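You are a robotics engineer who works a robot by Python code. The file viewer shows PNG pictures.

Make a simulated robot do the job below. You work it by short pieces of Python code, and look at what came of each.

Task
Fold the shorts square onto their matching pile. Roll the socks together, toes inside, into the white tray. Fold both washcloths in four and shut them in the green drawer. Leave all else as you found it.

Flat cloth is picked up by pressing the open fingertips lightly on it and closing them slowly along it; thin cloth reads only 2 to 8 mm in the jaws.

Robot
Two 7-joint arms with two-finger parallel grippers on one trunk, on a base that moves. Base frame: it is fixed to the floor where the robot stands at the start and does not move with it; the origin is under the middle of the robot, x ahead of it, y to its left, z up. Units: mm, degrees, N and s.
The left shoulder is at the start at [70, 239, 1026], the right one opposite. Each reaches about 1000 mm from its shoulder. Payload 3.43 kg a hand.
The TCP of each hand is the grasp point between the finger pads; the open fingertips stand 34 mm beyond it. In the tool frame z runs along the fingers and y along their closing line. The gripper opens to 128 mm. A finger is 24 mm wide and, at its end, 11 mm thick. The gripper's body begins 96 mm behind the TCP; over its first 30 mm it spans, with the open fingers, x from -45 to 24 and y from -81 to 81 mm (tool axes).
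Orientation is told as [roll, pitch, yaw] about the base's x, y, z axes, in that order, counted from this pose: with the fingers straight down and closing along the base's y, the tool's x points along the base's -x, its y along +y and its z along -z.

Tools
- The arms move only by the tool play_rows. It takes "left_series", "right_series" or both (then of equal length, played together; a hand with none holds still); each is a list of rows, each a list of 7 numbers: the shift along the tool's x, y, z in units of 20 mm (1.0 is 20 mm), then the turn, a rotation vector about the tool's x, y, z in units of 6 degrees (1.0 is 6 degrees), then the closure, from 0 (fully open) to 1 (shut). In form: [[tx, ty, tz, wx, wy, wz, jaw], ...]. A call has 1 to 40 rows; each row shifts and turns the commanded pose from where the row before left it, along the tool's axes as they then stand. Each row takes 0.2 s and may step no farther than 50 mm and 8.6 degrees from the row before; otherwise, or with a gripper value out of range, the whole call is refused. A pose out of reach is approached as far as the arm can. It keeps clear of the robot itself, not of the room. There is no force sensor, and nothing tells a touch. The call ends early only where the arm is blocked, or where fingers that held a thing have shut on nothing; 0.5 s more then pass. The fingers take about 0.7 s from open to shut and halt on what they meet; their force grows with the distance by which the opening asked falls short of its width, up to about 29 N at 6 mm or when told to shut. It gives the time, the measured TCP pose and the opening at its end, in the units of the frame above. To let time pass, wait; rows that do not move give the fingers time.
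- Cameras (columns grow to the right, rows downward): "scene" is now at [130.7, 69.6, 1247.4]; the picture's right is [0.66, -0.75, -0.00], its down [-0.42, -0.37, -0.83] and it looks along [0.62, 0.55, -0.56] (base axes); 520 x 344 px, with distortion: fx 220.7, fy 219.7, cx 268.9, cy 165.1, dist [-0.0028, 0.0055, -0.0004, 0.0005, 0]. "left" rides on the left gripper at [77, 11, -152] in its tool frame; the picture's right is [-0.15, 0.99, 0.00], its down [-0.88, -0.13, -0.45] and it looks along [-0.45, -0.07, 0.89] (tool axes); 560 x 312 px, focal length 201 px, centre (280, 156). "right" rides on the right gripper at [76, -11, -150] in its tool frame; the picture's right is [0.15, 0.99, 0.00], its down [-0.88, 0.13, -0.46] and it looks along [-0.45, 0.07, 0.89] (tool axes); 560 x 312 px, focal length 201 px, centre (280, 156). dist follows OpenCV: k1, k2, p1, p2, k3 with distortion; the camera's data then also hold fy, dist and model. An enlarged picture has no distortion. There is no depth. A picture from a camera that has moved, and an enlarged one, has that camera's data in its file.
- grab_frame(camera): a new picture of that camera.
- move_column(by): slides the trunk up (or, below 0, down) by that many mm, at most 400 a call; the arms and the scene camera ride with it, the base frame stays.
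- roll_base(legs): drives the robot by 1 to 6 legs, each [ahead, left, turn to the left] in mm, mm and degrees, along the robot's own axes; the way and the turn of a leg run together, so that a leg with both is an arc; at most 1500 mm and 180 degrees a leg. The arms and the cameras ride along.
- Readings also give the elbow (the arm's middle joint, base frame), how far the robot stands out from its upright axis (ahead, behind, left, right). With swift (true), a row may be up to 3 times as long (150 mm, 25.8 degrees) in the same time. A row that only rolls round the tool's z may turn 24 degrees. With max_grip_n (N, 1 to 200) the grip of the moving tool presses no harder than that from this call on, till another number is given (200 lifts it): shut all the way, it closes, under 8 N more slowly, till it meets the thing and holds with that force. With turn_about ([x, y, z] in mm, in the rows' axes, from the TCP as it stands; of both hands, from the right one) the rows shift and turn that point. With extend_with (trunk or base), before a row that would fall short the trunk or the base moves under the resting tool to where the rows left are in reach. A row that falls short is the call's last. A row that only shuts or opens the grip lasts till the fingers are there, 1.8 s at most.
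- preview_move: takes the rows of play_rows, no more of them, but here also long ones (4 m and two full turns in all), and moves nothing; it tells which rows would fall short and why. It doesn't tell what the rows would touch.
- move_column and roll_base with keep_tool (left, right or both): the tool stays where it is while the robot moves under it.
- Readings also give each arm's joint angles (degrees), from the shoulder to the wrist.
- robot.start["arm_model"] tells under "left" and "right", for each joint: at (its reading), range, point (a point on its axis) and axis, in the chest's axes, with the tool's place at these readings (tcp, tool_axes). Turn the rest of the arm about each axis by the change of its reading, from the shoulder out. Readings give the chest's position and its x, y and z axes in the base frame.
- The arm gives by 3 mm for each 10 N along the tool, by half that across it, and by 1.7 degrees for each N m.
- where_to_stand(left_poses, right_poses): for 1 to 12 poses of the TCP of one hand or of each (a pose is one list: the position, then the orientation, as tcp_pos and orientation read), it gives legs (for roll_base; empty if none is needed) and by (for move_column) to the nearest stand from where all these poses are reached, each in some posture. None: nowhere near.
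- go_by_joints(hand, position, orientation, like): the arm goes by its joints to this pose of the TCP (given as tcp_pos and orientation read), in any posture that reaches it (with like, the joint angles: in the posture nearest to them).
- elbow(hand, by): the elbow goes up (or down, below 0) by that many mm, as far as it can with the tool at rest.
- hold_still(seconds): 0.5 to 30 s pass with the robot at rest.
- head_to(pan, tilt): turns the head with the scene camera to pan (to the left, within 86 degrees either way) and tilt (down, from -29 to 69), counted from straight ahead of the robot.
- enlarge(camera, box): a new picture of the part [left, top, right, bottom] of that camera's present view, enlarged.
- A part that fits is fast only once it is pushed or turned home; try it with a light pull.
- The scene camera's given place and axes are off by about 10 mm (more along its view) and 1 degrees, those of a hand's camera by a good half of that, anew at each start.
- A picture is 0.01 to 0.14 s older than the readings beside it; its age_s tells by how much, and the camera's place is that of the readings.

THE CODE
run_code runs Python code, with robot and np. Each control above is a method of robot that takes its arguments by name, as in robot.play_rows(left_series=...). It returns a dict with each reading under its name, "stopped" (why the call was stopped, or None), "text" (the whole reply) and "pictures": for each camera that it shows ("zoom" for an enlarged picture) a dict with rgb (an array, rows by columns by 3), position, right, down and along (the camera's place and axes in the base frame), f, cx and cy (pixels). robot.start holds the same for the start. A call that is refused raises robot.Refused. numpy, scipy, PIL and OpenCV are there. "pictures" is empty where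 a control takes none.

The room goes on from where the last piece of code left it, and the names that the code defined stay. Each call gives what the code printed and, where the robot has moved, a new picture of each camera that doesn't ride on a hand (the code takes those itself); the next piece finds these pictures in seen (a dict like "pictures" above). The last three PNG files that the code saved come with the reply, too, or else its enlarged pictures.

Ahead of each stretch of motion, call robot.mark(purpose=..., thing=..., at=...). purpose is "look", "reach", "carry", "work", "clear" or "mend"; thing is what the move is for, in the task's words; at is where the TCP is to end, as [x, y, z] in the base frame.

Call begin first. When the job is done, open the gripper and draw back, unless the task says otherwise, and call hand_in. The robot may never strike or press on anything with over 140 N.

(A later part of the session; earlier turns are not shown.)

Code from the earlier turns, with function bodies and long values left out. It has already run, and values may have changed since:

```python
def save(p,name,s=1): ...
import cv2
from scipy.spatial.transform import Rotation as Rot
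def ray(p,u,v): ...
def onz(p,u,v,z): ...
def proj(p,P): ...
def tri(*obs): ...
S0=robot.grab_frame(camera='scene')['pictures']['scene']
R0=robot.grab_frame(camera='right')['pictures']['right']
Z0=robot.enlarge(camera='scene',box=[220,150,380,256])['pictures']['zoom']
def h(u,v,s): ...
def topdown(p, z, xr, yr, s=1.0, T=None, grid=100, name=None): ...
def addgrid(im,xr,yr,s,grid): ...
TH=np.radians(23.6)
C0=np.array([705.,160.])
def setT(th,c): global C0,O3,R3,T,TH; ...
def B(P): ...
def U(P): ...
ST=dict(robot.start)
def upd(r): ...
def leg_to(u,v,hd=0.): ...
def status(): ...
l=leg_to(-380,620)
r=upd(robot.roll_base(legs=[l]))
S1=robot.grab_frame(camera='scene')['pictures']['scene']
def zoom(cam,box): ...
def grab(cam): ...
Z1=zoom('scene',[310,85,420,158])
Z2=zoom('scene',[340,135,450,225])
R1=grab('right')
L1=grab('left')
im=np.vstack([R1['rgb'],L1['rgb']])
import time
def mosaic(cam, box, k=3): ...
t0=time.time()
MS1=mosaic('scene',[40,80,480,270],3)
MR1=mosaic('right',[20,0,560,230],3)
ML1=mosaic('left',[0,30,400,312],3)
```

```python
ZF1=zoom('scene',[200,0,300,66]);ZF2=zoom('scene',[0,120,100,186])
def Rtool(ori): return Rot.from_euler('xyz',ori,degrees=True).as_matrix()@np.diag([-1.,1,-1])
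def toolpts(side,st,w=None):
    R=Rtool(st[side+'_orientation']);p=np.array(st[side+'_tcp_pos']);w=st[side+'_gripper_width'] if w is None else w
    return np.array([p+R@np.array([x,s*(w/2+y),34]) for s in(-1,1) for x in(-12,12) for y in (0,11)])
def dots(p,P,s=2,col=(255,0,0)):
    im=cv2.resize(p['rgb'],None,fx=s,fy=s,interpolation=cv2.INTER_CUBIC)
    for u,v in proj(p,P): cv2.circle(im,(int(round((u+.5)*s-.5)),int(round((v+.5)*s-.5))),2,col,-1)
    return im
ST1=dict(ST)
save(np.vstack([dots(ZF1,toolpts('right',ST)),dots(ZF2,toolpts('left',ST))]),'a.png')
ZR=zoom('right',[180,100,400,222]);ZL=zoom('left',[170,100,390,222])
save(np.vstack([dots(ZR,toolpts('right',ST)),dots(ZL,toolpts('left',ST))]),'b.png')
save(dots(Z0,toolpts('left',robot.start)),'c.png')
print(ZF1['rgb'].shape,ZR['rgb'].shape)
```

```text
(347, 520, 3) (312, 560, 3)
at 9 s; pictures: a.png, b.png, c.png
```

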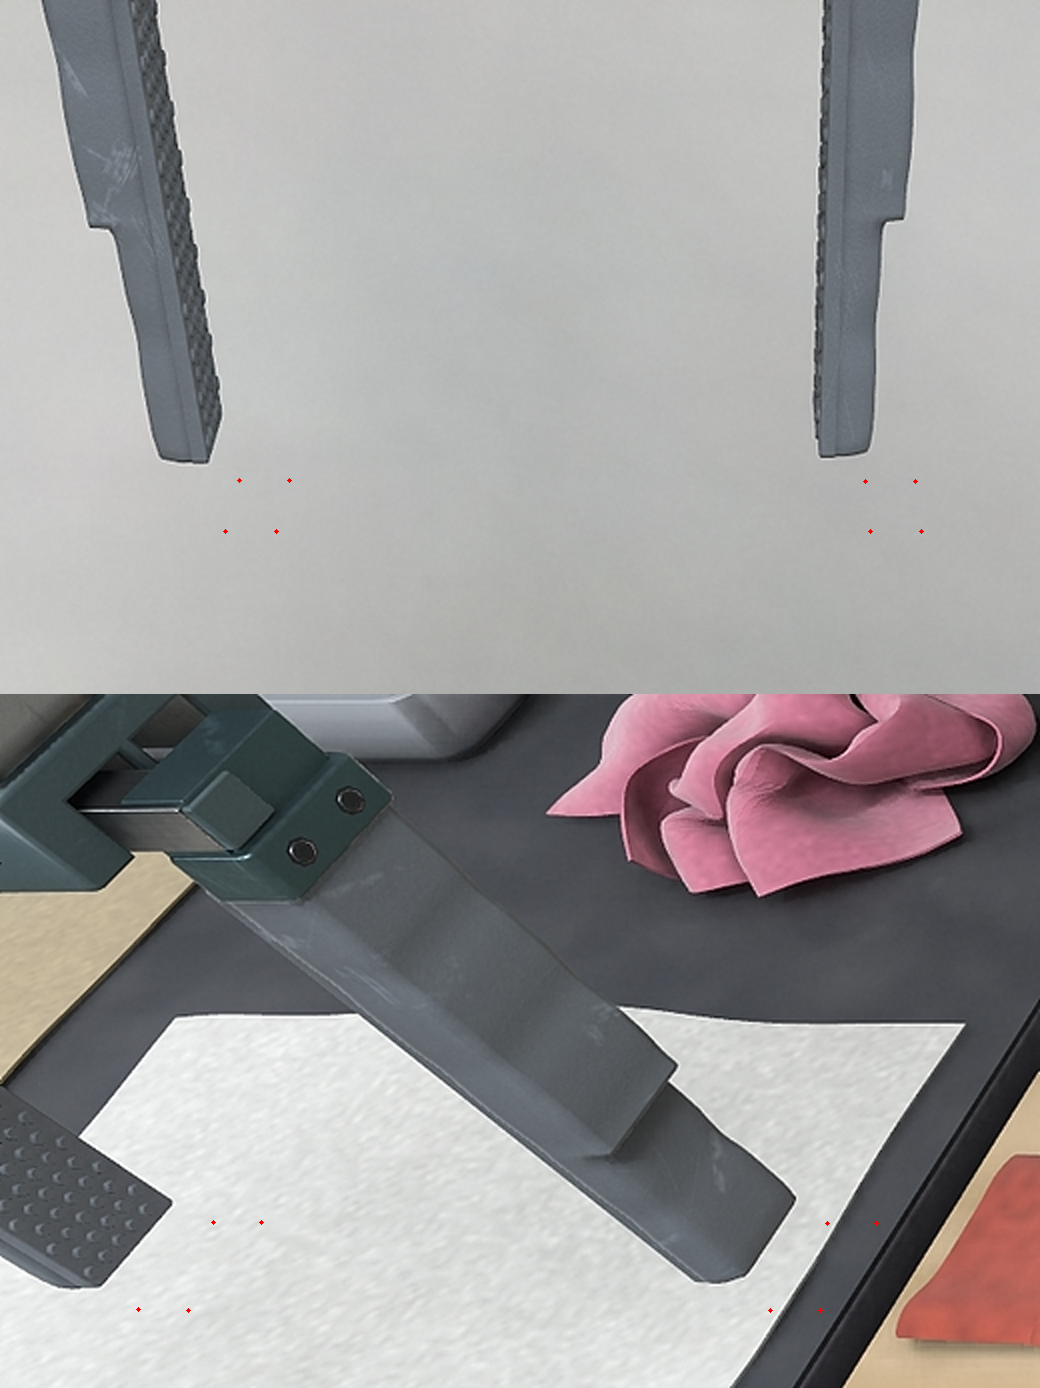

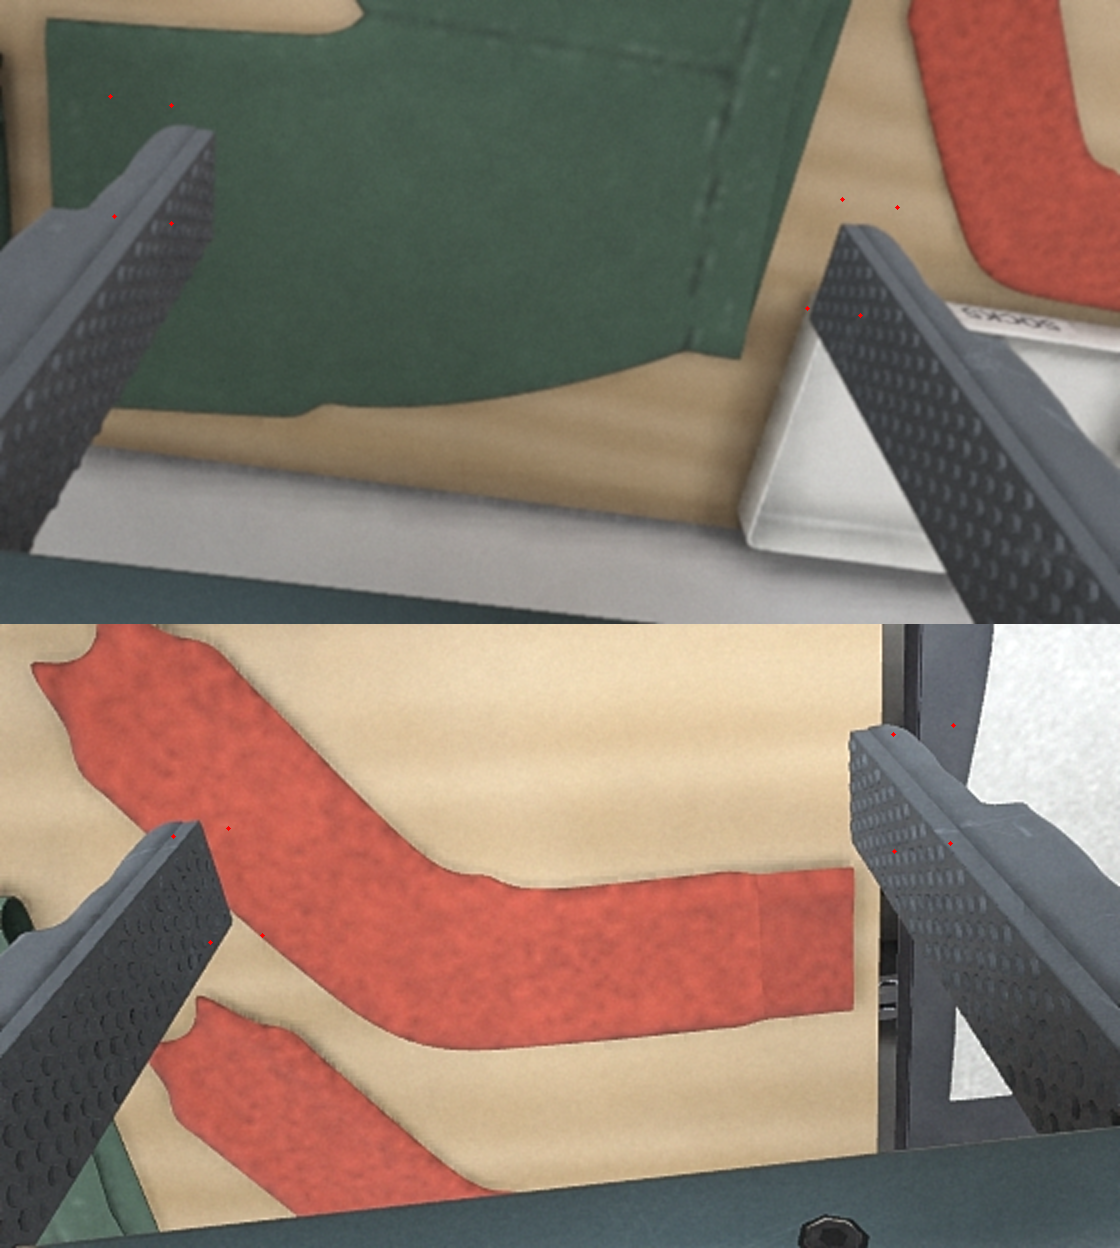

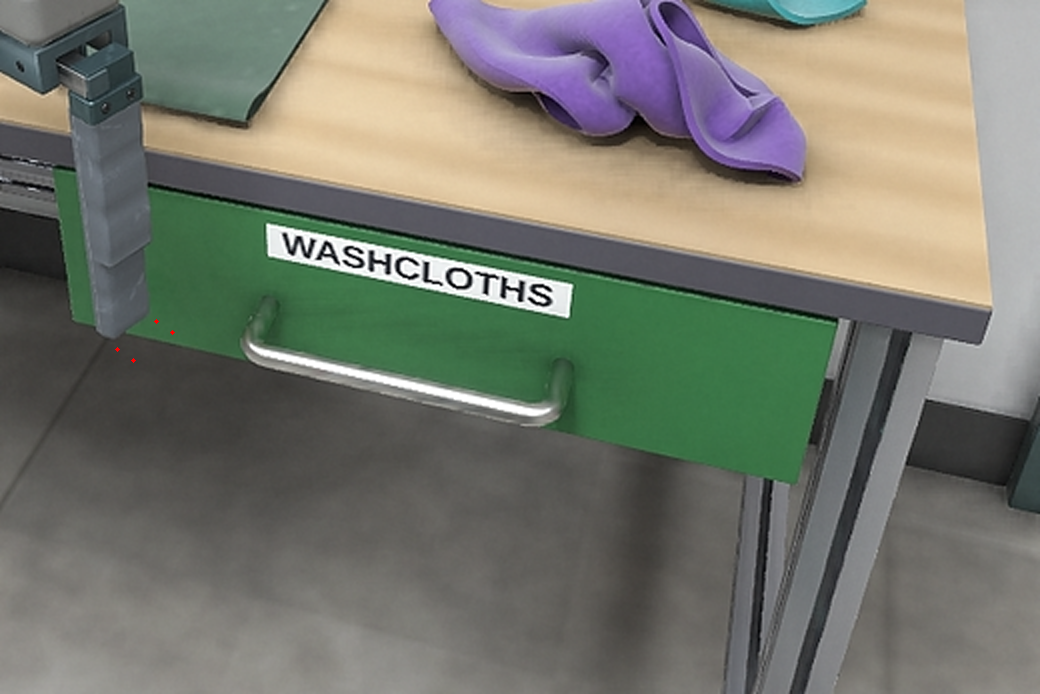

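```python
from scipy.optimize import least_squares
def tdpix(p,j,i,xr=(-100,800),yr=(-50,1350),s=.9,z=795):
    return tuple(proj(p,B([xr[1]-i/s,yr[1]-j/s,z])))
sc={'FL':(73.5,717),'FR':(1227,719),'BR':(1229,68),'s1t':(366,693),'s1s':(402,671),'s1c1':(82,469),'s1c2':(79,541),'s2t':(381,515),'s2s':(417,492),'s2c1':(96,291),'s2c2':(93,358),'wf':(444,208),'wn':(442,574),'cr':(714,398),'ni':(890,429),'fi':(890,365),'no':(890,690),'fo':(893,96),'nf':(714,129)}
ri={'BR':(1219,111),'FL':(99,706),'s1t':(381,692),'s1s':(416,671),'s1c1':(114,471),'s1c2':(109,541),'s2t':(399,521),'s2s':(434,500),'s2c1':(132,302),'s2c2':(127,370),'wf':(465,233),'wn':(456,583),'cr':(720,415),'ni':(889,450),'fi':(891,387),'nf':(725,160)}
le={'FL':(100,719),'BR':(1221,113),'s1t':(387,701),'s1s':(423,680),'s1c1':(114,478),'s1c2':(112,549),'s2t':(404,528),'wn':(466,586),'cr':(726,420),'ni':(899,454),'fi':(901,392)}
OBS=[]  # (cam,pic,name or fn,uv,sigma px)
for cam,p,d in(('scene',MS1,sc),('right',MR1,ri),('left',ML1,le)):
    for k,(j,i) in d.items(): OBS.append((cam,p,k,tdpix(p,j,i),1.2))
OBS+= [('scene',Z0,'FR',h(991,307,2),1.5),('right',R0,'FR',h(674,261,2),.8),('scene',Z0,'no',h(247,123,2),2),('right',R0,'no',h(1073,201,2),1),
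 ('scene',S0,'ni',h(699,337,2.5),.7),('right',R0,'ni',h(999,419,2),.8),('scene',S0,'fi',h(712,319,2.5),.7),('right',R0,'fi',h(982,463,2),.8),('scene',S0,'fo',h(741,269,2.5),.7),('right',R0,'fo',h(947,576,2),.8),('scene',S0,'BR',h(910,285,2.5),1)]
FING=[('scene',ZF1,'right',ST1,1,1,h(208,463,2)),('scene',ZF1,'right',ST1,-1,1,h(221,412,2)),('scene',ZF1,'right',ST1,1,-1,h(820,457,2)),('scene',ZF1,'right',ST1,-1,-1,h(813,410,2)),
('scene',ZF2,'left',ST1,1,1,h(101,591,2)),('scene',ZF2,'left',ST1,-1,1,h(173,507,2)),
('right',ZR,'right',ST1,1,-1,h(214,131,2)),('right',ZR,'right',ST1,-1,-1,h(214,232,2)),('right',ZR,'right',ST1,1,1,h(843,225,2)),('right',ZR,'right',ST1,-1,1,h(810,318,2)),
('left',ZL,'left',ST1,1,-1,h(198,197,2)),('left',ZL,'left',ST1,-1,-1,h(232,298,2)),('left',ZL,'left',ST1,1,1,h(850,110,2)),('left',ZL,'left',ST1,-1,1,h(851,208,2))]
def corr(p,x):
    A=np.array([p['right'],p['down'],p['along']],float).T
    u_,_,vt=np.linalg.svd(A);A=u_@vt
    A2=A@Rot.from_rotvec(np.radians(x[3:6])).as_matrix()
    q=dict(p);q['position']=np.array(p['position'])+A@x[:3];q['right'],q['down'],q['along']=A2.T
    return q
CI={'scene':0,'left':6,'right':12}
names=sorted({o[2] for o in OBS})
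def solve(zprior=None):
    x0=np.zeros(18+4+2*len(names));x0[18:22]=[795,11,64,34]
    for n,k in enumerate(names):
        o=[o for o in OBS if o[2]==k][0];x0[22+2*n:24+2*n]=onz(o[1],*o[3],795)[:2]
    def res(x):
        r=[]
        for cam,p,k,uv,sg in OBS:
            n=names.index(k);z=x[18]+(0 if k in('FL','FR','BR') else 3)
            r+=list((proj(corr(p,x[CI[cam]:CI[cam]+6]),[x[22+2*n],x[23+2*n],z])-uv)/sg)
        for cam,p,side,st,sx,sy,uv in FING:
            P=np.array(st[side+'_tcp_pos'])+Rtool(st[side+'_orientation'])@np.array([sx*x[19],sy*(x[20]-64+st[side+'_gripper_width']/2),x[21]])
            r+=list((proj(corr(p,x[CI[cam]:CI[cam]+6]),P)-uv)/2)
        r+=list(x[0:6]/[8,8,14,1,1,1])+list(x[6:12]/[5,5,8,.6,.6,.6])+list(x[12:18]/[5,5,8,.6,.6,.6])
        r+=[(x[19]-11)/1,(x[20]-64)/.5,(x[21]-34)/.5]
        if zprior: r+=[(x[18]-zprior)/.3]
        return np.array(r)
    s=least_squares(res,x0,loss='soft_l1');return s
s=solve();x=s.x
np.set_printoptions(precision=2)
print(x[:6],x[6:12],x[12:18],x[18:22],np.sqrt(np.mean(s.fun**2)))
print('sd',np.sqrt(np.diag(np.linalg.inv(s.jac.T@s.jac)))[:22])
np.set_printoptions(precision=1)
print(s.fun)
for n,k in enumerate(names): print(k,U([x[22+2*n],x[23+2*n],0])[:2])
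```

```text
[ 8.65  7.69  7.65 -0.33  0.09  0.56] [ 7.89  3.2  -7.43  0.26 -0.15 -0.21] [ -6.87  -3.44 -15.61  -0.26   0.62  -0.25] [800.68  11.26  64.78  33.98] 0.75183861182115
sd [1.23 1.83 1.14 0.15 0.11 0.07 0.78 0.94 1.36 0.18 0.14 0.11 0.64 0.79 1.31 0.13 0.1  0.08 1.01 0.31 0.36 0.5 ]
[ 0.3 -0.8 -0.3 -0.1 -0.3  0.  -0.2 -0.1  0.1 -0.4  0.3 -0.6  0.6  0.1 -0.3 -0.5  0.2 -0.3  0.3 -0.5 -0.6  1.2 -0.2  0.6  0.2  1.2 -0.7 -0.7  0.1
  0.4  1.2 -0.6 -0.6 -0.2 -0.6  1.   0.1 -0.3  0.4  0.5 -0.1 -0.6  0.8  0.2  0.6 -0.3  0.2 -0.2 -1.  -0.   0.8  0.   0.2 -0.1  0.3 -0.2 -0.6  0.5
 -0.2  0.3 -1.1  1.8  0.6 -0.2 -0.2 -0.4 -0.9 -0.5  0.1 -0.1  0.3 -0.1 -0.8 -0.2 -0.9  0.2 -0.3  0.3  0.1 -0.2  1.4 -0.6 -0.9  0.2  0.7 -2.9 -1.9
  0.6  0.8 -0.4  0.9  0.6  0.7  0.1  0.3 -0.2 -0.1  0.4 -1.3 -0.5  0.5 -0.2 -0.1  1.6 -0.6  1.   1.5 -1.   0.4  0.9 -0.3  3.6  0.3 -0.8 -0.1 -0.5
 -0.   0.5 -0.1 -0.2  0.8 -0.2 -0.2  0.3 -0.4  0.5  0.3  0.4 -0.4  0.6 -0.5 -0.5  0.1 -0.5  0.9  0.4  0.4 -0.4 -0.6 -0.3 -0.3  1.8  1.1  1.   0.5
 -0.3  0.1  0.6  1.6  0.6 -0.9  0.4 -0.2 -0.3 -1.4 -0.7 -2.  -0.4  1.  -0.4  0.3  1.6 -0. ]
BR [678.5  -6.1]
FL [  -0.7 1246.2]
FR [-16.7  -1.8]
cr [333.  548.5]
fi [365.6 356.6]
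fo [647.  355.3]
nf [618.8 544.8]
ni [295.3 359.2]
no [ 17.2 361.7]
s1c1 [ 265.2 1229.9]
s1c2 [ 186.7 1233.3]
s1s [ 43.6 886.4]
s1t [ 20.  925.9]
s2c1 [ 456.  1211.9]
s2c2 [ 380.3 1216. ]
s2s [235.6 867.7]
s2t [211.7 907.6]
wf [536.5 835.6]
wn [144.8 841.2]
at 9 s; pictures: none, as the robot has not moved
```

```python
CAL={c:x[i:i+6].copy() for c,i in CI.items()}
ZT=800.5
c=B([-16.7,-1.8,0])[:2];setT(np.radians(23.6-0.62),c)
def zoom(cam,box): return corr(robot.enlarge(camera=cam,box=[int(b) for b in box])['pictures']['zoom'],CAL[cam])
def grab(cam): return corr(robot.grab_frame(camera=cam)['pictures'][cam],CAL[cam])
MS1c=corr(MS1,CAL['scene']);MR1c=corr(MR1,CAL['right']);ML1c=corr(ML1,CAL['left'])
def TD(p,ur,vr,s=1.,z=None,name=None,grid=50): return topdown(p,ZT+3 if z is None else z,ur,vr,s,T=T,name=name,grid=grid)
TD(MS1c,(-50,750),(-50,950),1.2,name='a.png')
a=TD(MS1c,(350,750),(-30,400),1.5,z=ZT+30);b=TD(MR1c,(350,750),(-30,400),1.5,z=ZT+30)
save(np.hstack([a,b]),'b.png')
Z1c=corr(Z1,CAL['scene'])
def pixU(p,u,v,z): return proj(p,B([u,v,z]))
# pile top corners
for nm,a_,b_ in [('waistR',h(508,114,2),tdpix(MR1,1107,129)),('legR',h(752,207,2),tdpix(MR1,1197,196)),('leg2R',h(800,229,2),tdpix(MR1,1211,210)),('foldR',h(888,497,2),tdpix(MR1,1189,377))]:
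    X,e=tri((Z1c,*a_),(MR1c,*b_));print(nm,U(X),e)
status()
```

```text
waistR [616.8 162.8 853.9] [2.5, 2.5]
legR [551.3  66.7 849.9] [1.9, 1.9]
leg2R [539.5  47.7 846.1] [1.2, 1.2]
foldR [365.6  72.3 848.8] [1.6, 1.6]
t 8.8 base uv [-377.3  593.7] hd 0.5 chest z 1276.1 head [0.1, 52.0] out [710.0, 300.0, 740.0, 320.0]
left [  56.  1111.  1079.7] ori [0.  0.  0.7] w 128.0 q [ 69.4  85.2 -61.  118.2  92.3 -98.2  32.7] elbow [-248.3 1257.  1269. ]
right [ 281.4  633.8 1268.8] ori [-0.1  0.1  0.6] w 128.0 q [115.2   4.6 -97.   64.5 114.7 -96.4  59.9] elbow [  86.4  355.9 1456. ]
at 9 s; pictures: a.png, b.png
```

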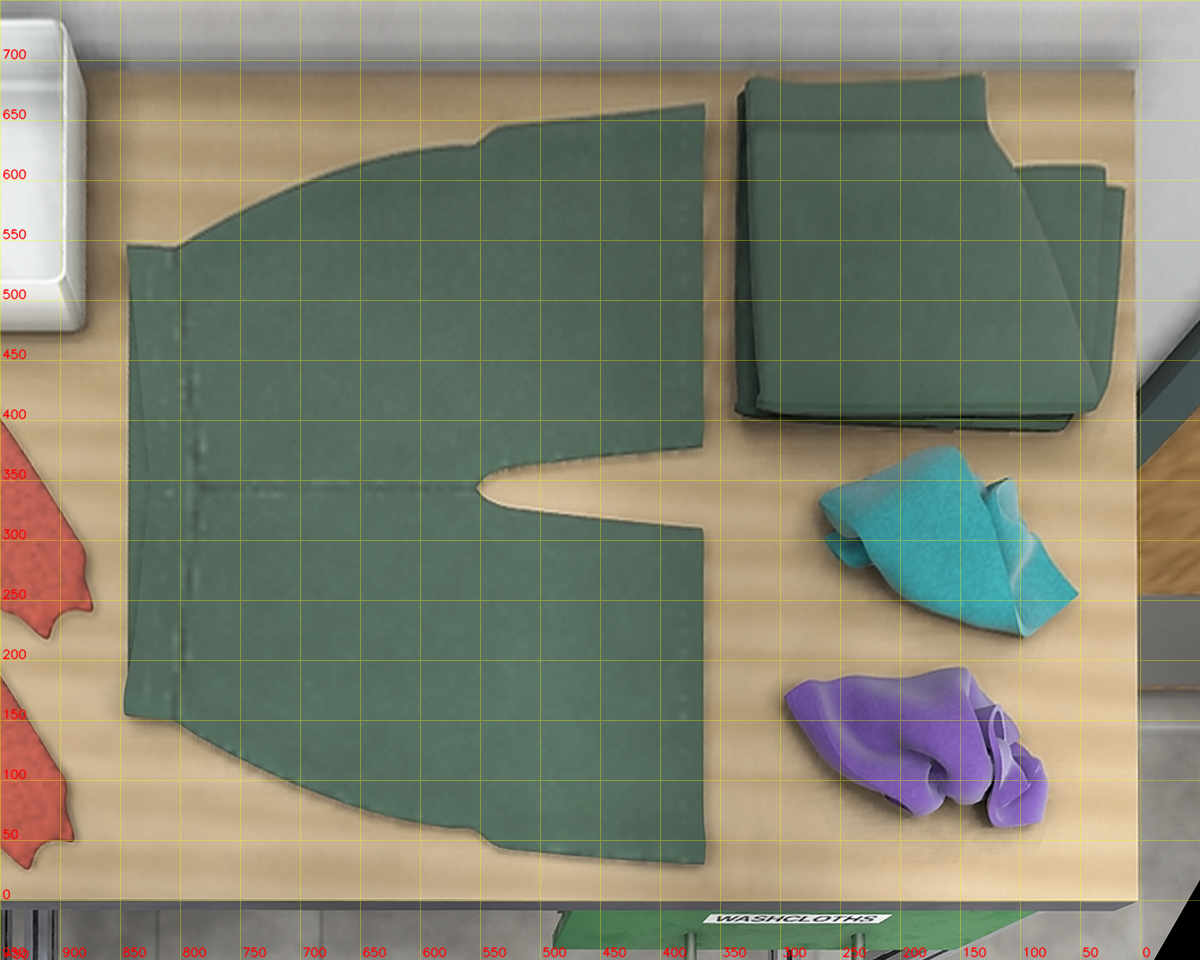

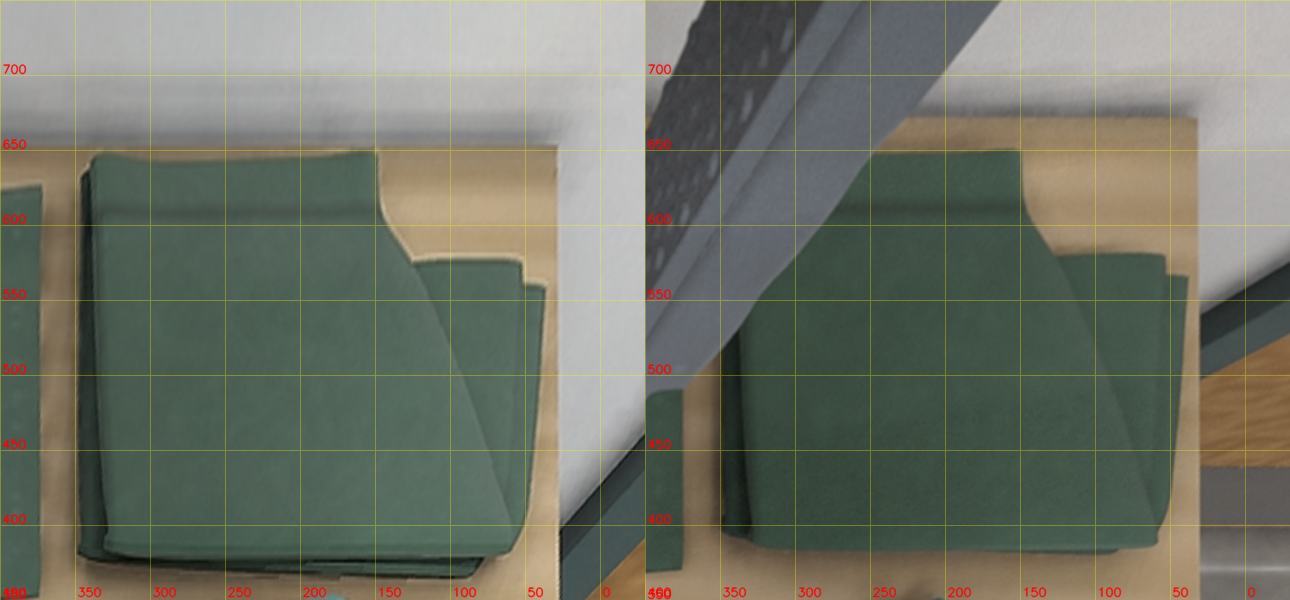

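```python
from scipy.interpolate import PchipInterpolator,CubicSpline
from scipy.spatial.transform import Slerp
D0=np.diag([-1.,1,-1])
def RU(yaw=0,fwd=0,side=0):
    return Rot.from_euler('x',side,degrees=True).as_matrix()@Rot.from_euler('y',-fwd,degrees=True).as_matrix()@Rot.from_euler('z',yaw,degrees=True).as_matrix()@D0
def ori_of(Ru): return Rot.from_matrix(R3@Ru@D0).as_euler('xyz',degrees=True)
def meas(side):
    R=R3.T@Rtool(ST[side+'_orientation']);return U(ST[side+'_tcp_pos'])+34*R[:,2],R   # fingertip centre, table frame
def tcpB(tip,R): return B(np.asarray(tip,float)-34*R[:,2])
def poseB(tip,R): return tcpB(tip,R).tolist()+ori_of(R).tolist()
AM=robot.start['arm_model']
def fk(side,q,chest=None):
    m=AM[side];R=np.eye(3);t=np.zeros(3);pts=[]
    for i in range(7):
        p=R@np.array(m['point'][i])+t;a=R@np.array(m['axis'][i]);pts.append(p)
        Ri=Rot.from_rotvec(a/np.linalg.norm(a)*np.radians(q[i]-m['at'][i])).as_matrix()
        R=Ri@R;t=Ri@(t-p)+p
    Rt=R@np.array(m['tool_axes']).T;tcp=R@np.array(m['tcp'])+t
    if chest is None: c=U(ST['chest position']);A=R3.T@np.array(ST['chest axes']).T
    else: c=np.array(chest[:3],float);A=Rot.from_euler('z',chest[3] if len(chest)>3 else 0,degrees=True).as_matrix()
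    Rt=A@Rt
    return A@tcp+c+34*Rt[:,2],Rt,np.array(pts)@A.T+c
def ik(side,tip,R,q0=None,chest=None,w=.02):
    q0=np.array(ST[side+'_joint angles'] if q0 is None else q0,float);rg=np.array(AM[side]['range'])
    def f(q):
        p,Rt,_=fk(side,q,chest)
        return np.r_[p-tip,5*np.degrees(Rot.from_matrix(Rt@R.T).as_rotvec()),w*(q-q0)]
    s=least_squares(f,np.clip(q0,rg[:,0]+2.1,rg[:,1]-2.1),bounds=(rg[:,0]+2,rg[:,1]-2))
    return s.x,np.linalg.norm(s.fun[:6])
for sd in('left','right'): print(fk(sd,ST[sd+'_joint angles'])[0],meas(sd)[0],fk(sd,ST[sd+'_joint angles'])[2][3])
print('cam',U(MS1c['position']),'chest',U(ST['chest position']))
ch=[-230,530,1276]
seqs={'left':[([180,820,801],RU(-90)),([345,820,920],RU(-90)),([490,820,812],RU(-90)),([385,575,801],RU(0,20)),([400,500,1150],RU(-45,30)),([600,300,1130],RU(-90,45)),([385,300,865],RU(-90,45))],
'right':[([60,385,801],RU(90)),([345,385,1020],RU(90)),([610,385,812],RU(90,10)),([600,575,801],RU(0,30)),([550,350,1150],RU(-45,30)),([600,90,1130],RU(-90,45)),([385,90,865],RU(-90,45))]}
for sd,sq in seqs.items():
    q=None
    for tip,R in sq:
        q,e=ik(sd,np.array(tip,float),R,q,ch);P=fk(sd,q,ch)[2];print(sd,tip,q,round(e,1),'elbow',P[3],'wrist',P[5])
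print(robot.where_to_stand(left_poses=[poseB(*a) for a in seqs['left']],right_poses=[poseB(*a) for a in seqs['right']])['text'])
```

```text
[  52.9 1109.1 1048.4] [  56.  1111.  1045.7] [-247.1 1257.8 1268.6]
[ 278.1  631.3 1237.6] [ 281.4  633.7 1234.8] [  87.6  356.  1455.8]
cam [-237.9  588.  1456.9] chest [-371.8  594.6 1276.1]
left [180, 820, 801] [ 53.8  59.4 -83.6 127.7  60.4 -81.6 -20.5] 0.0 elbow [  37.4 1119.7 1136. ] wrist [ 180.  820. 1071.]
left [345, 820, 920] [ 70.   49.8 -75.7 105.8  77.6 -92.3 -35.9] 0.0 elbow [ 122.  1074.2 1183.5] wrist [ 345.  820. 1190.]
left [490, 820, 812] [ 67.9  32.  -78.7  64.3  73.7 -81.4 -58.3] 0.0 elbow [ 191.4  967.4 1141.4] wrist [ 490.  820. 1082.]
left [385, 575, 801] [  36.9   12.9  -51.5  100.7   21.8 -100.8   53.8] 0.0 elbow [108.  839.  952.1] wrist [ 292.7  574.9 1054.7]
left [400, 500, 1150] [  84.2    9.7  -66.   106.3   58.4 -113.    37.4] 0.0 elbow [ 262.9  810.1 1249. ] wrist [ 265.   499.9 1383.8]
left [600, 300, 1130] [ 93.9 -21.  -89.2  41.2  52.1 -72.5 -22. ] 0.5 elbow [ 223.6  583.1 1305.2] wrist [ 408.8  300.6 1320.8]
left [385, 300, 865] [  71.2  -14.9 -105.3   80.6   29.4  -87.7   15.9] 0.0 elbow [ 218.3  626.8 1139.4] wrist [ 194.1  300.  1055.9]
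right [60, 385, 801] [  81.6   26.8 -130.5  142.    49.2  -71.    35. ] 3.3 elbow [ 223.   117.8 1198.6] wrist [  63.6  386.6 1069.3]
right [345, 385, 1020] [  99.8   33.3 -101.8  105.9   96.3  -81.8  -18.7] 0.0 elbow [ 207.2   79.4 1334.3] wrist [ 345.1  385.1 1290. ]
right [610, 385, 812] [  77.3    4.3 -103.3   27.    92.5  -63.3  -65.2] 0.1 elbow [ 254.   288.3 1175.5] wrist [ 563.1  385.  1077.9]
right [600, 575, 801] [ 69.8  -3.1 -92.7  45.3  49.3 -58.1  61.8] 0.0 elbow [ 236.   344.6 1128.9] wrist [ 465.1  575.  1034.9]
right [550, 350, 1150] [ 90.8  31.5 -74.6  89.7  65.5 -89.3 100. ] 0.0 elbow [ 217.9   91.4 1290.7] wrist [ 415.1  349.9 1383.9]
right [600, 90, 1130] [ 78.5  54.  -64.7  85.9  59.7 -66.1 121. ] 0.0 elbow [ 109.3  -40.9 1235.1] wrist [ 409.1   89.9 1320.9]
right [385, 90, 865] [ 42.   73.1 -70.3 116.5  22.4 -46.4 158.2] 0.0 elbow [ -52.3 -112.5 1168.7] wrist [ 194.1   90.  1055.9]
legs: [[300.0, -75.0, 0.0]]
by: 100.0
at 9 s; pictures: scene
```

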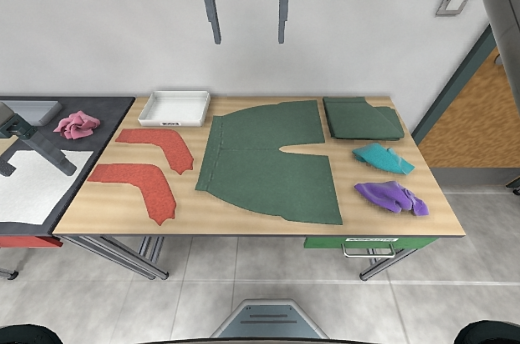

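```python
from scipy.interpolate import CubicHermiteSpline
CMD={}
def decomp(R,near=0):
    a=Rot.from_matrix(R@D0).as_euler('XYZ',degrees=True)
    yaw=a[2]+360*round((near-a[2])/360)
    return [yaw,-a[1],a[0]]
def sync(sides=('left','right')):
    for s in sides:
        p,R=meas(s);old=CMD.get(s)
        CMD[s]=np.r_[p,decomp(R,old[3] if old is not None else 0),old[6] if old is not None else ST[s+'_gripper_width']]
def spline(start,keys,N=None):
    # keys: [(row,[u,v,z,yaw,fwd,side,width])], None keeps the value before
    ts=[0];ys=[np.array(start,float)]
    for t,k in keys:
        k=list(k)+[None]*(7-len(k));ts.append(t);ys.append(np.array([ys[-1][i] if k[i] is None else k[i] for i in range(7)],float))
    ts=np.array(ts,float);ys=np.array(ys)
    d=PchipInterpolator(ts,ys).derivative()(ts);d[0]=0;d[-1]=0
    sp=CubicHermiteSpline(ts,ys,d);N=int(ts[-1]) if N is None else N
    return sp(np.minimum(np.arange(1,N+1),ts[-1]))
def torows(start,S):
    rows=[];R=RU(*start[3:6]);p=start[:3]-34*R[:,2]
    for s in S:
        R2=RU(*s[3:6]);p2=s[:3]-34*R2[:,2]
        rows.append((R.T@(p2-p)/20).tolist()+(np.degrees(Rot.from_matrix(R.T@R2).as_rotvec())/6).tolist()+[float(np.clip(1-s[6]/128,0,1))]);p,R=p2,R2
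    return rows
def play(left=None,right=None,preview=False,quiet=False,**kw):
    S={s:v for s,v in(('left',left),('right',right)) if v is not None}
    N=max(len(v) if isinstance(v,np.ndarray) else int(v[-1][0]) for v in S.values())
    S={s:(np.vstack([v]+[v[-1:]]*(N-len(v))) if isinstance(v,np.ndarray) else spline(CMD[s],v,N)) for s,v in S.items()}
    rows={s:torows(CMD[s],v) for s,v in S.items()}
    mx={s:(round(max(np.linalg.norm(r[:3]) for r in v)*20,1),round(max(np.linalg.norm(r[3:6]) for r in v)*6,1)) for s,v in rows.items()}
    if preview:
        print(mx,robot.preview_move(**{s+'_series':v[:40] for s,v in rows.items()})['text']);return S
    if not kw.get('swift'): assert all(a<=50 and b<=8.6 for a,b in mx.values()),mx
    for i in range(0,N,40):
        r=upd(robot.play_rows(**{s+'_series':v[i:i+40] for s,v in rows.items()},**kw))
        for s in S: CMD[s]=S[s][min(N,i+40)-1].copy()
        bad=r.get('stopped') or any(np.linalg.norm(meas(s)[0]-CMD[s][:3])>12 for s in S)
        if bad:
            print(r['text']);rep();raise RuntimeError('stopped or off')
    if not quiet: rep(S)
    return r
def rep(S=('left','right')):
    for s in S:
        p,R=meas(s);print(s,'t',ST['clock'],'tip',p,'err',p-CMD[s][:3],'ang',np.array(decomp(R,CMD[s][3])),'w',ST[s+'_gripper_width'],'q',np.array(ST[s+'_joint angles']).round())
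def mark(purpose,thing,side=None,tip=None,ang=(0,0,0)):
    robot.mark(purpose=purpose,thing=thing,at=[round(float(a),1) for a in tcpB(tip,RU(*ang))])
mark('reach','shorts',tip=[60,385,801])
upd(robot.roll_base(legs=[leg_to(-260,530)]))
upd(robot.head_to(pan=0,tilt=58))
status();sync()
MS2=mosaic('scene',[40,60,500,300],3)
TD(MS2,(-50,750),(-50,950),1.2,name='a.png')
play(left=[(12,[175,820,860,-90,0,0,40])],right=[(14,[105,385,900,90,0,0,40]),(17,[60,385,860])],preview=True);
```

```text
t 12.0 base uv [-259.2  524.5] hd -0.1 chest z 1276.1 head [0.1, 57.9] out [710.0, 300.0, 740.0, 310.0]
left [ 179.7 1042.9 1079.8] ori [0.  0.  0.2] w 128.0 q [ 69.4  85.2 -60.9 118.2  92.3 -98.2  32.7] elbow [-122.8 1191.9 1269. ]
right [ 401.   564.  1268.5] ori [-0.1  0.1  0.1] w 128.0 q [115.2   4.5 -97.   64.5 114.7 -96.4  59.9] elbow [ 204.   287.5 1456. ]
{'left': (np.float64(35.9), np.float64(11.2)), 'right': (np.float64(46.8), np.float64(9.6))} right hand would fall short: row 16, 17 (row 16: joint 4 at its end (1 is at the shoulder); short by 18.0 mm and 0.0 degrees; the last pose is in reach with the trunk moved by 50.0 mm; with extend_with the robot looks for a place from which the rows are in reach)
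at 12 s; pictures: scene, a.png
```

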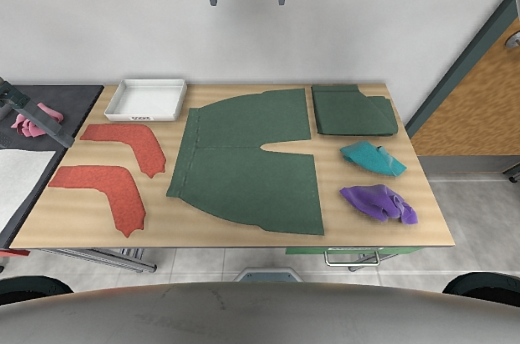

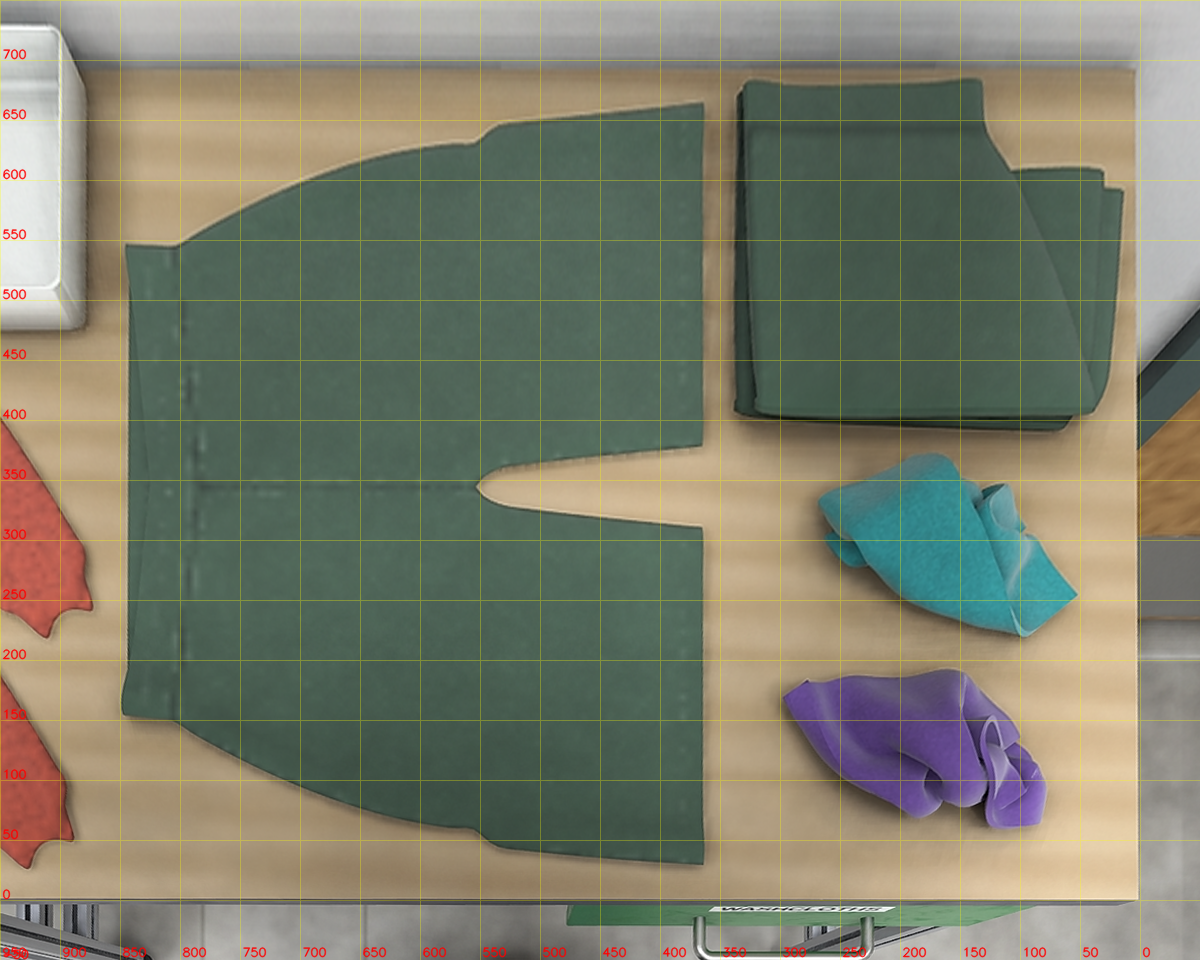

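```python
mark('reach','shorts',tip=[61,385,801])
upd(robot.move_column(by=40));sync()
KL=[(18,[183,820,822,-90,0,0,40])];KR=[(10,[170,430,960,60,0,0,65]),(18,[61,385,822,90,0,0,40])]
play(left=KL,right=KR,preview=True)
play(left=KL,right=KR)
def hands(name='h.png',box=None,s=2):
    a=grab('left') if box is None else zoom('left',box);b=grab('right') if box is None else zoom('right',box)
    save(np.vstack([a['rgb'],b['rgb']]),name,s);return a,b
a,b=hands('a.png')
S=grab('scene');save(S,'b.png',2)
```

```text
{'left': (np.float64(28.7), np.float64(7.5)), 'right': (np.float64(55.6), np.float64(8.0))} every row is in reach
Traceback (most recent call last):
  File "code13", line 6, in <module>
    play(left=KL,right=KR)
    ~~~~^^^^^^^^^^^^^^^^^^
  File "code12", line 35, in play
    if not kw.get('swift'): assert all(a<=50 and b<=8.6 for a,b in mx.values()),mx
                                   ~~~^^^^^^^^^^^^^^^^^^^^^^^^^^^^^^^^^^^^^^^^^
AssertionError: {'left': (np.float64(28.7), np.float64(7.5)), 'right': (np.float64(55.6), np.float64(8.0))}
at 13 s; pictures: scene
```

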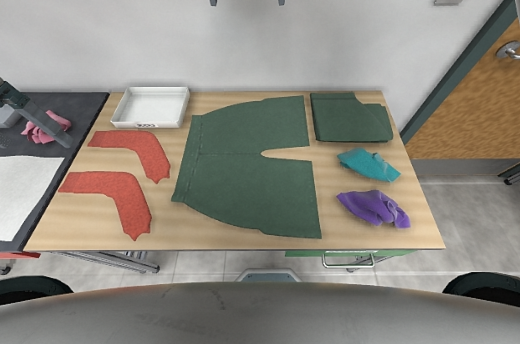

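```python
_play=play
def play(left=None,right=None,**kw):
    if not kw.get('swift'):
        K={s:v for s,v in(('left',left),('right',right)) if v is not None}
        if not any(isinstance(v,np.ndarray) for v in K.values()):
            N0=max(v[-1][0] for v in K.values())
            for N in range(int(N0),200):
                S={s:spline(CMD[s],[(t*N/N0,k) for t,k in v],N) for s,v in K.items()}
                if all(np.linalg.norm(r[:3])*20<49 and np.linalg.norm(r[3:6])*6<8.5 for s in S for r in torows(CMD[s],S[s])): break
            return _play(left=S.get('left'),right=S.get('right'),**kw)
    return _play(left=left,right=right,**kw)
play(left=KL,right=KR)
def hands(name='h.png',box=None,s=2):
    a=grab('left') if box is None else zoom('left',box);b=grab('right') if box is None else zoom('right',box)
    save(np.vstack([a['rgb'],b['rgb']]),name,s);return a,b
a,b=hands('a.png')
S=grab('scene');save(S,'b.png',2)
```

```text
left t 19.0 tip [181.4 819.6 823.7] err [-1.6 -0.4  1.7] ang [-90.1   0.1  -0.1] w 39.1 q [ 52.  57. -81. 123.  60. -82. -24.]
right t 19.0 tip [ 60.7 384.  822.3] err [-0.3 -1.   0.3] ang [89.7  0.1 -0.2] w 40.5 q [  78.   30. -127.  138.   49.  -72.   29.]
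at 19 s; pictures: scene, a.png, b.png
```

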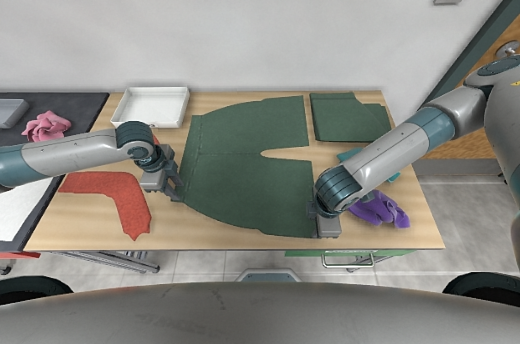

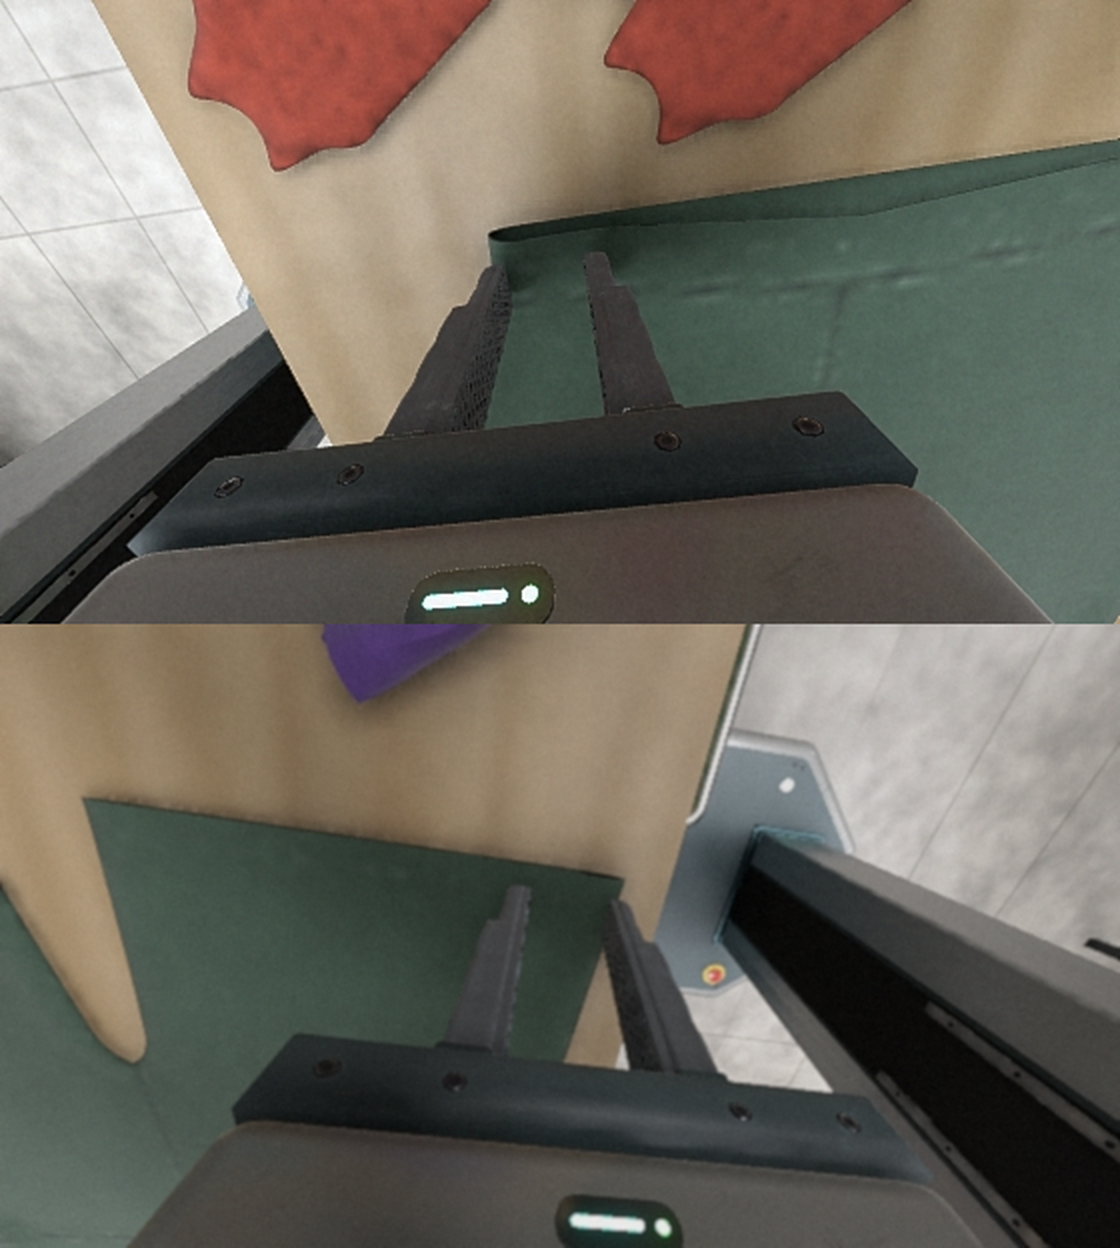

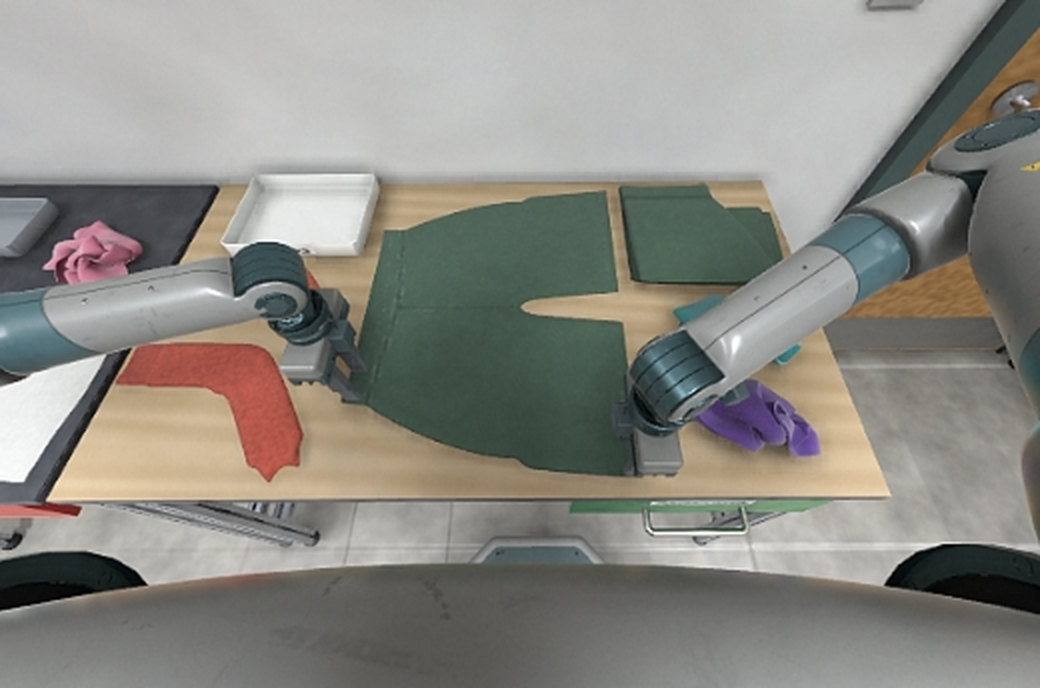

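```python
sync()
play(left=[(3,[183,820,803,-90,0,0,40])],right=[(3,[61,385,803,90,0,0,40])])
play(left=[(2,[183,820,800,-90,0,0,40])],right=[(2,[61,385,800,90,0,0,40])])
a,b=hands('a.png',[190,80,370,180])
```

```text
left t 20.1 tip [182.8 819.6 803.9] err [-0.2 -0.4  0.9] ang [-90.1   0.1  -0.1] w 39.1 q [ 50.  56. -82. 121.  58. -80. -24.]
right t 20.1 tip [ 60.4 384.7 803.7] err [-0.6 -0.3  0.7] ang [90.2 -0.   0.3] w 40.5 q [  75.   31. -126.  136.   47.  -72.   27.]
left t 20.6 tip [182.9 819.5 803.3] err [-0.1 -0.5  3.3] ang [-90.    0.2   0. ] w 39.1 q [ 50.  56. -82. 121.  58. -80. -24.]
right t 20.6 tip [ 60.6 384.9 802.7] err [-0.4 -0.1  2.7] ang [90.2  0.2  0.3] w 40.5 q [  75.   31. -126.  136.   47.  -72.   27.]
at 21 s; pictures: scene, a.png
```

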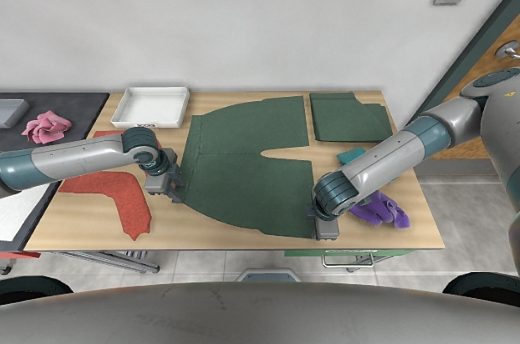

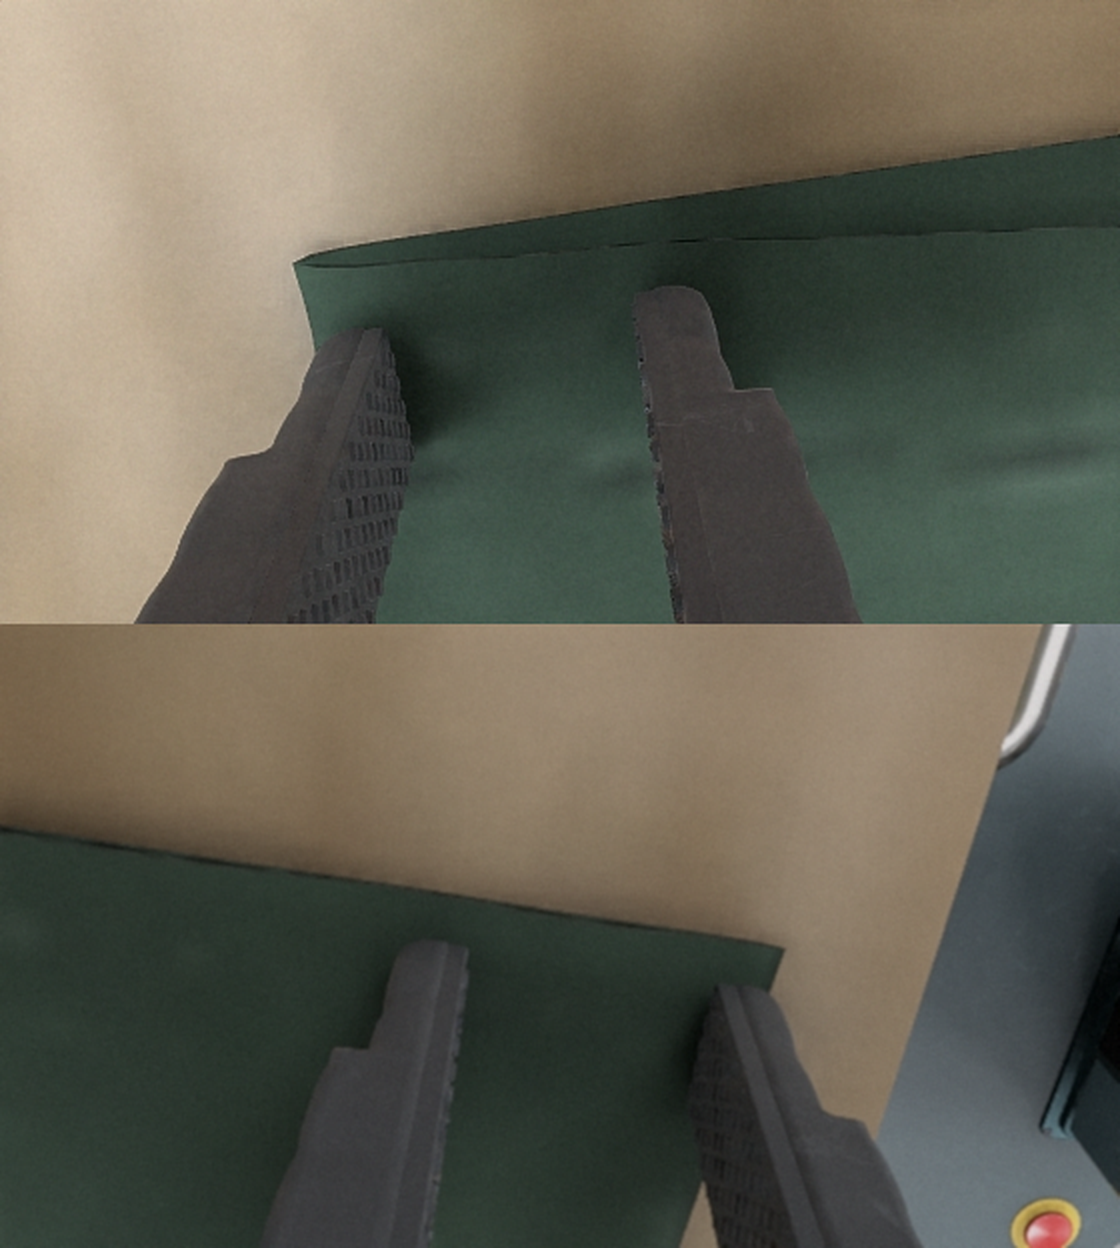

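```python
def closing(side,shift=(0,0,0),n=None,hold=2,to=0):
    c=CMD[side].copy();w=c[6];n=n or int(np.ceil((w-to)/5.));S=[]
    for i in range(1,n+1):
        s=c.copy();s[:3]+=np.array(shift)*i/n;s[6]=w+(to-w)*i/n;S.append(s)
    return np.array(S+[S[-1]]*hold)
play(left=closing('left',(17,0,1)),right=closing('right',(17,0,.5)))
a,b=hands('a.png',[190,80,370,180])
```

```text
left t 22.7 tip [199.2 818.6 803.5] err [-0.8 -1.4  2.5] ang [-89.8  -0.4  -0. ] w 8.8 q [ 51.  55. -81. 118.  60. -80. -26.]
right t 22.7 tip [ 76.2 385.2 803. ] err [-1.8  0.2  2.5] ang [90.5  0.1  0.4] w 6.5 q [  76.   31. -126.  134.   49.  -70.   24.]
at 23 s; pictures: scene, a.png
```

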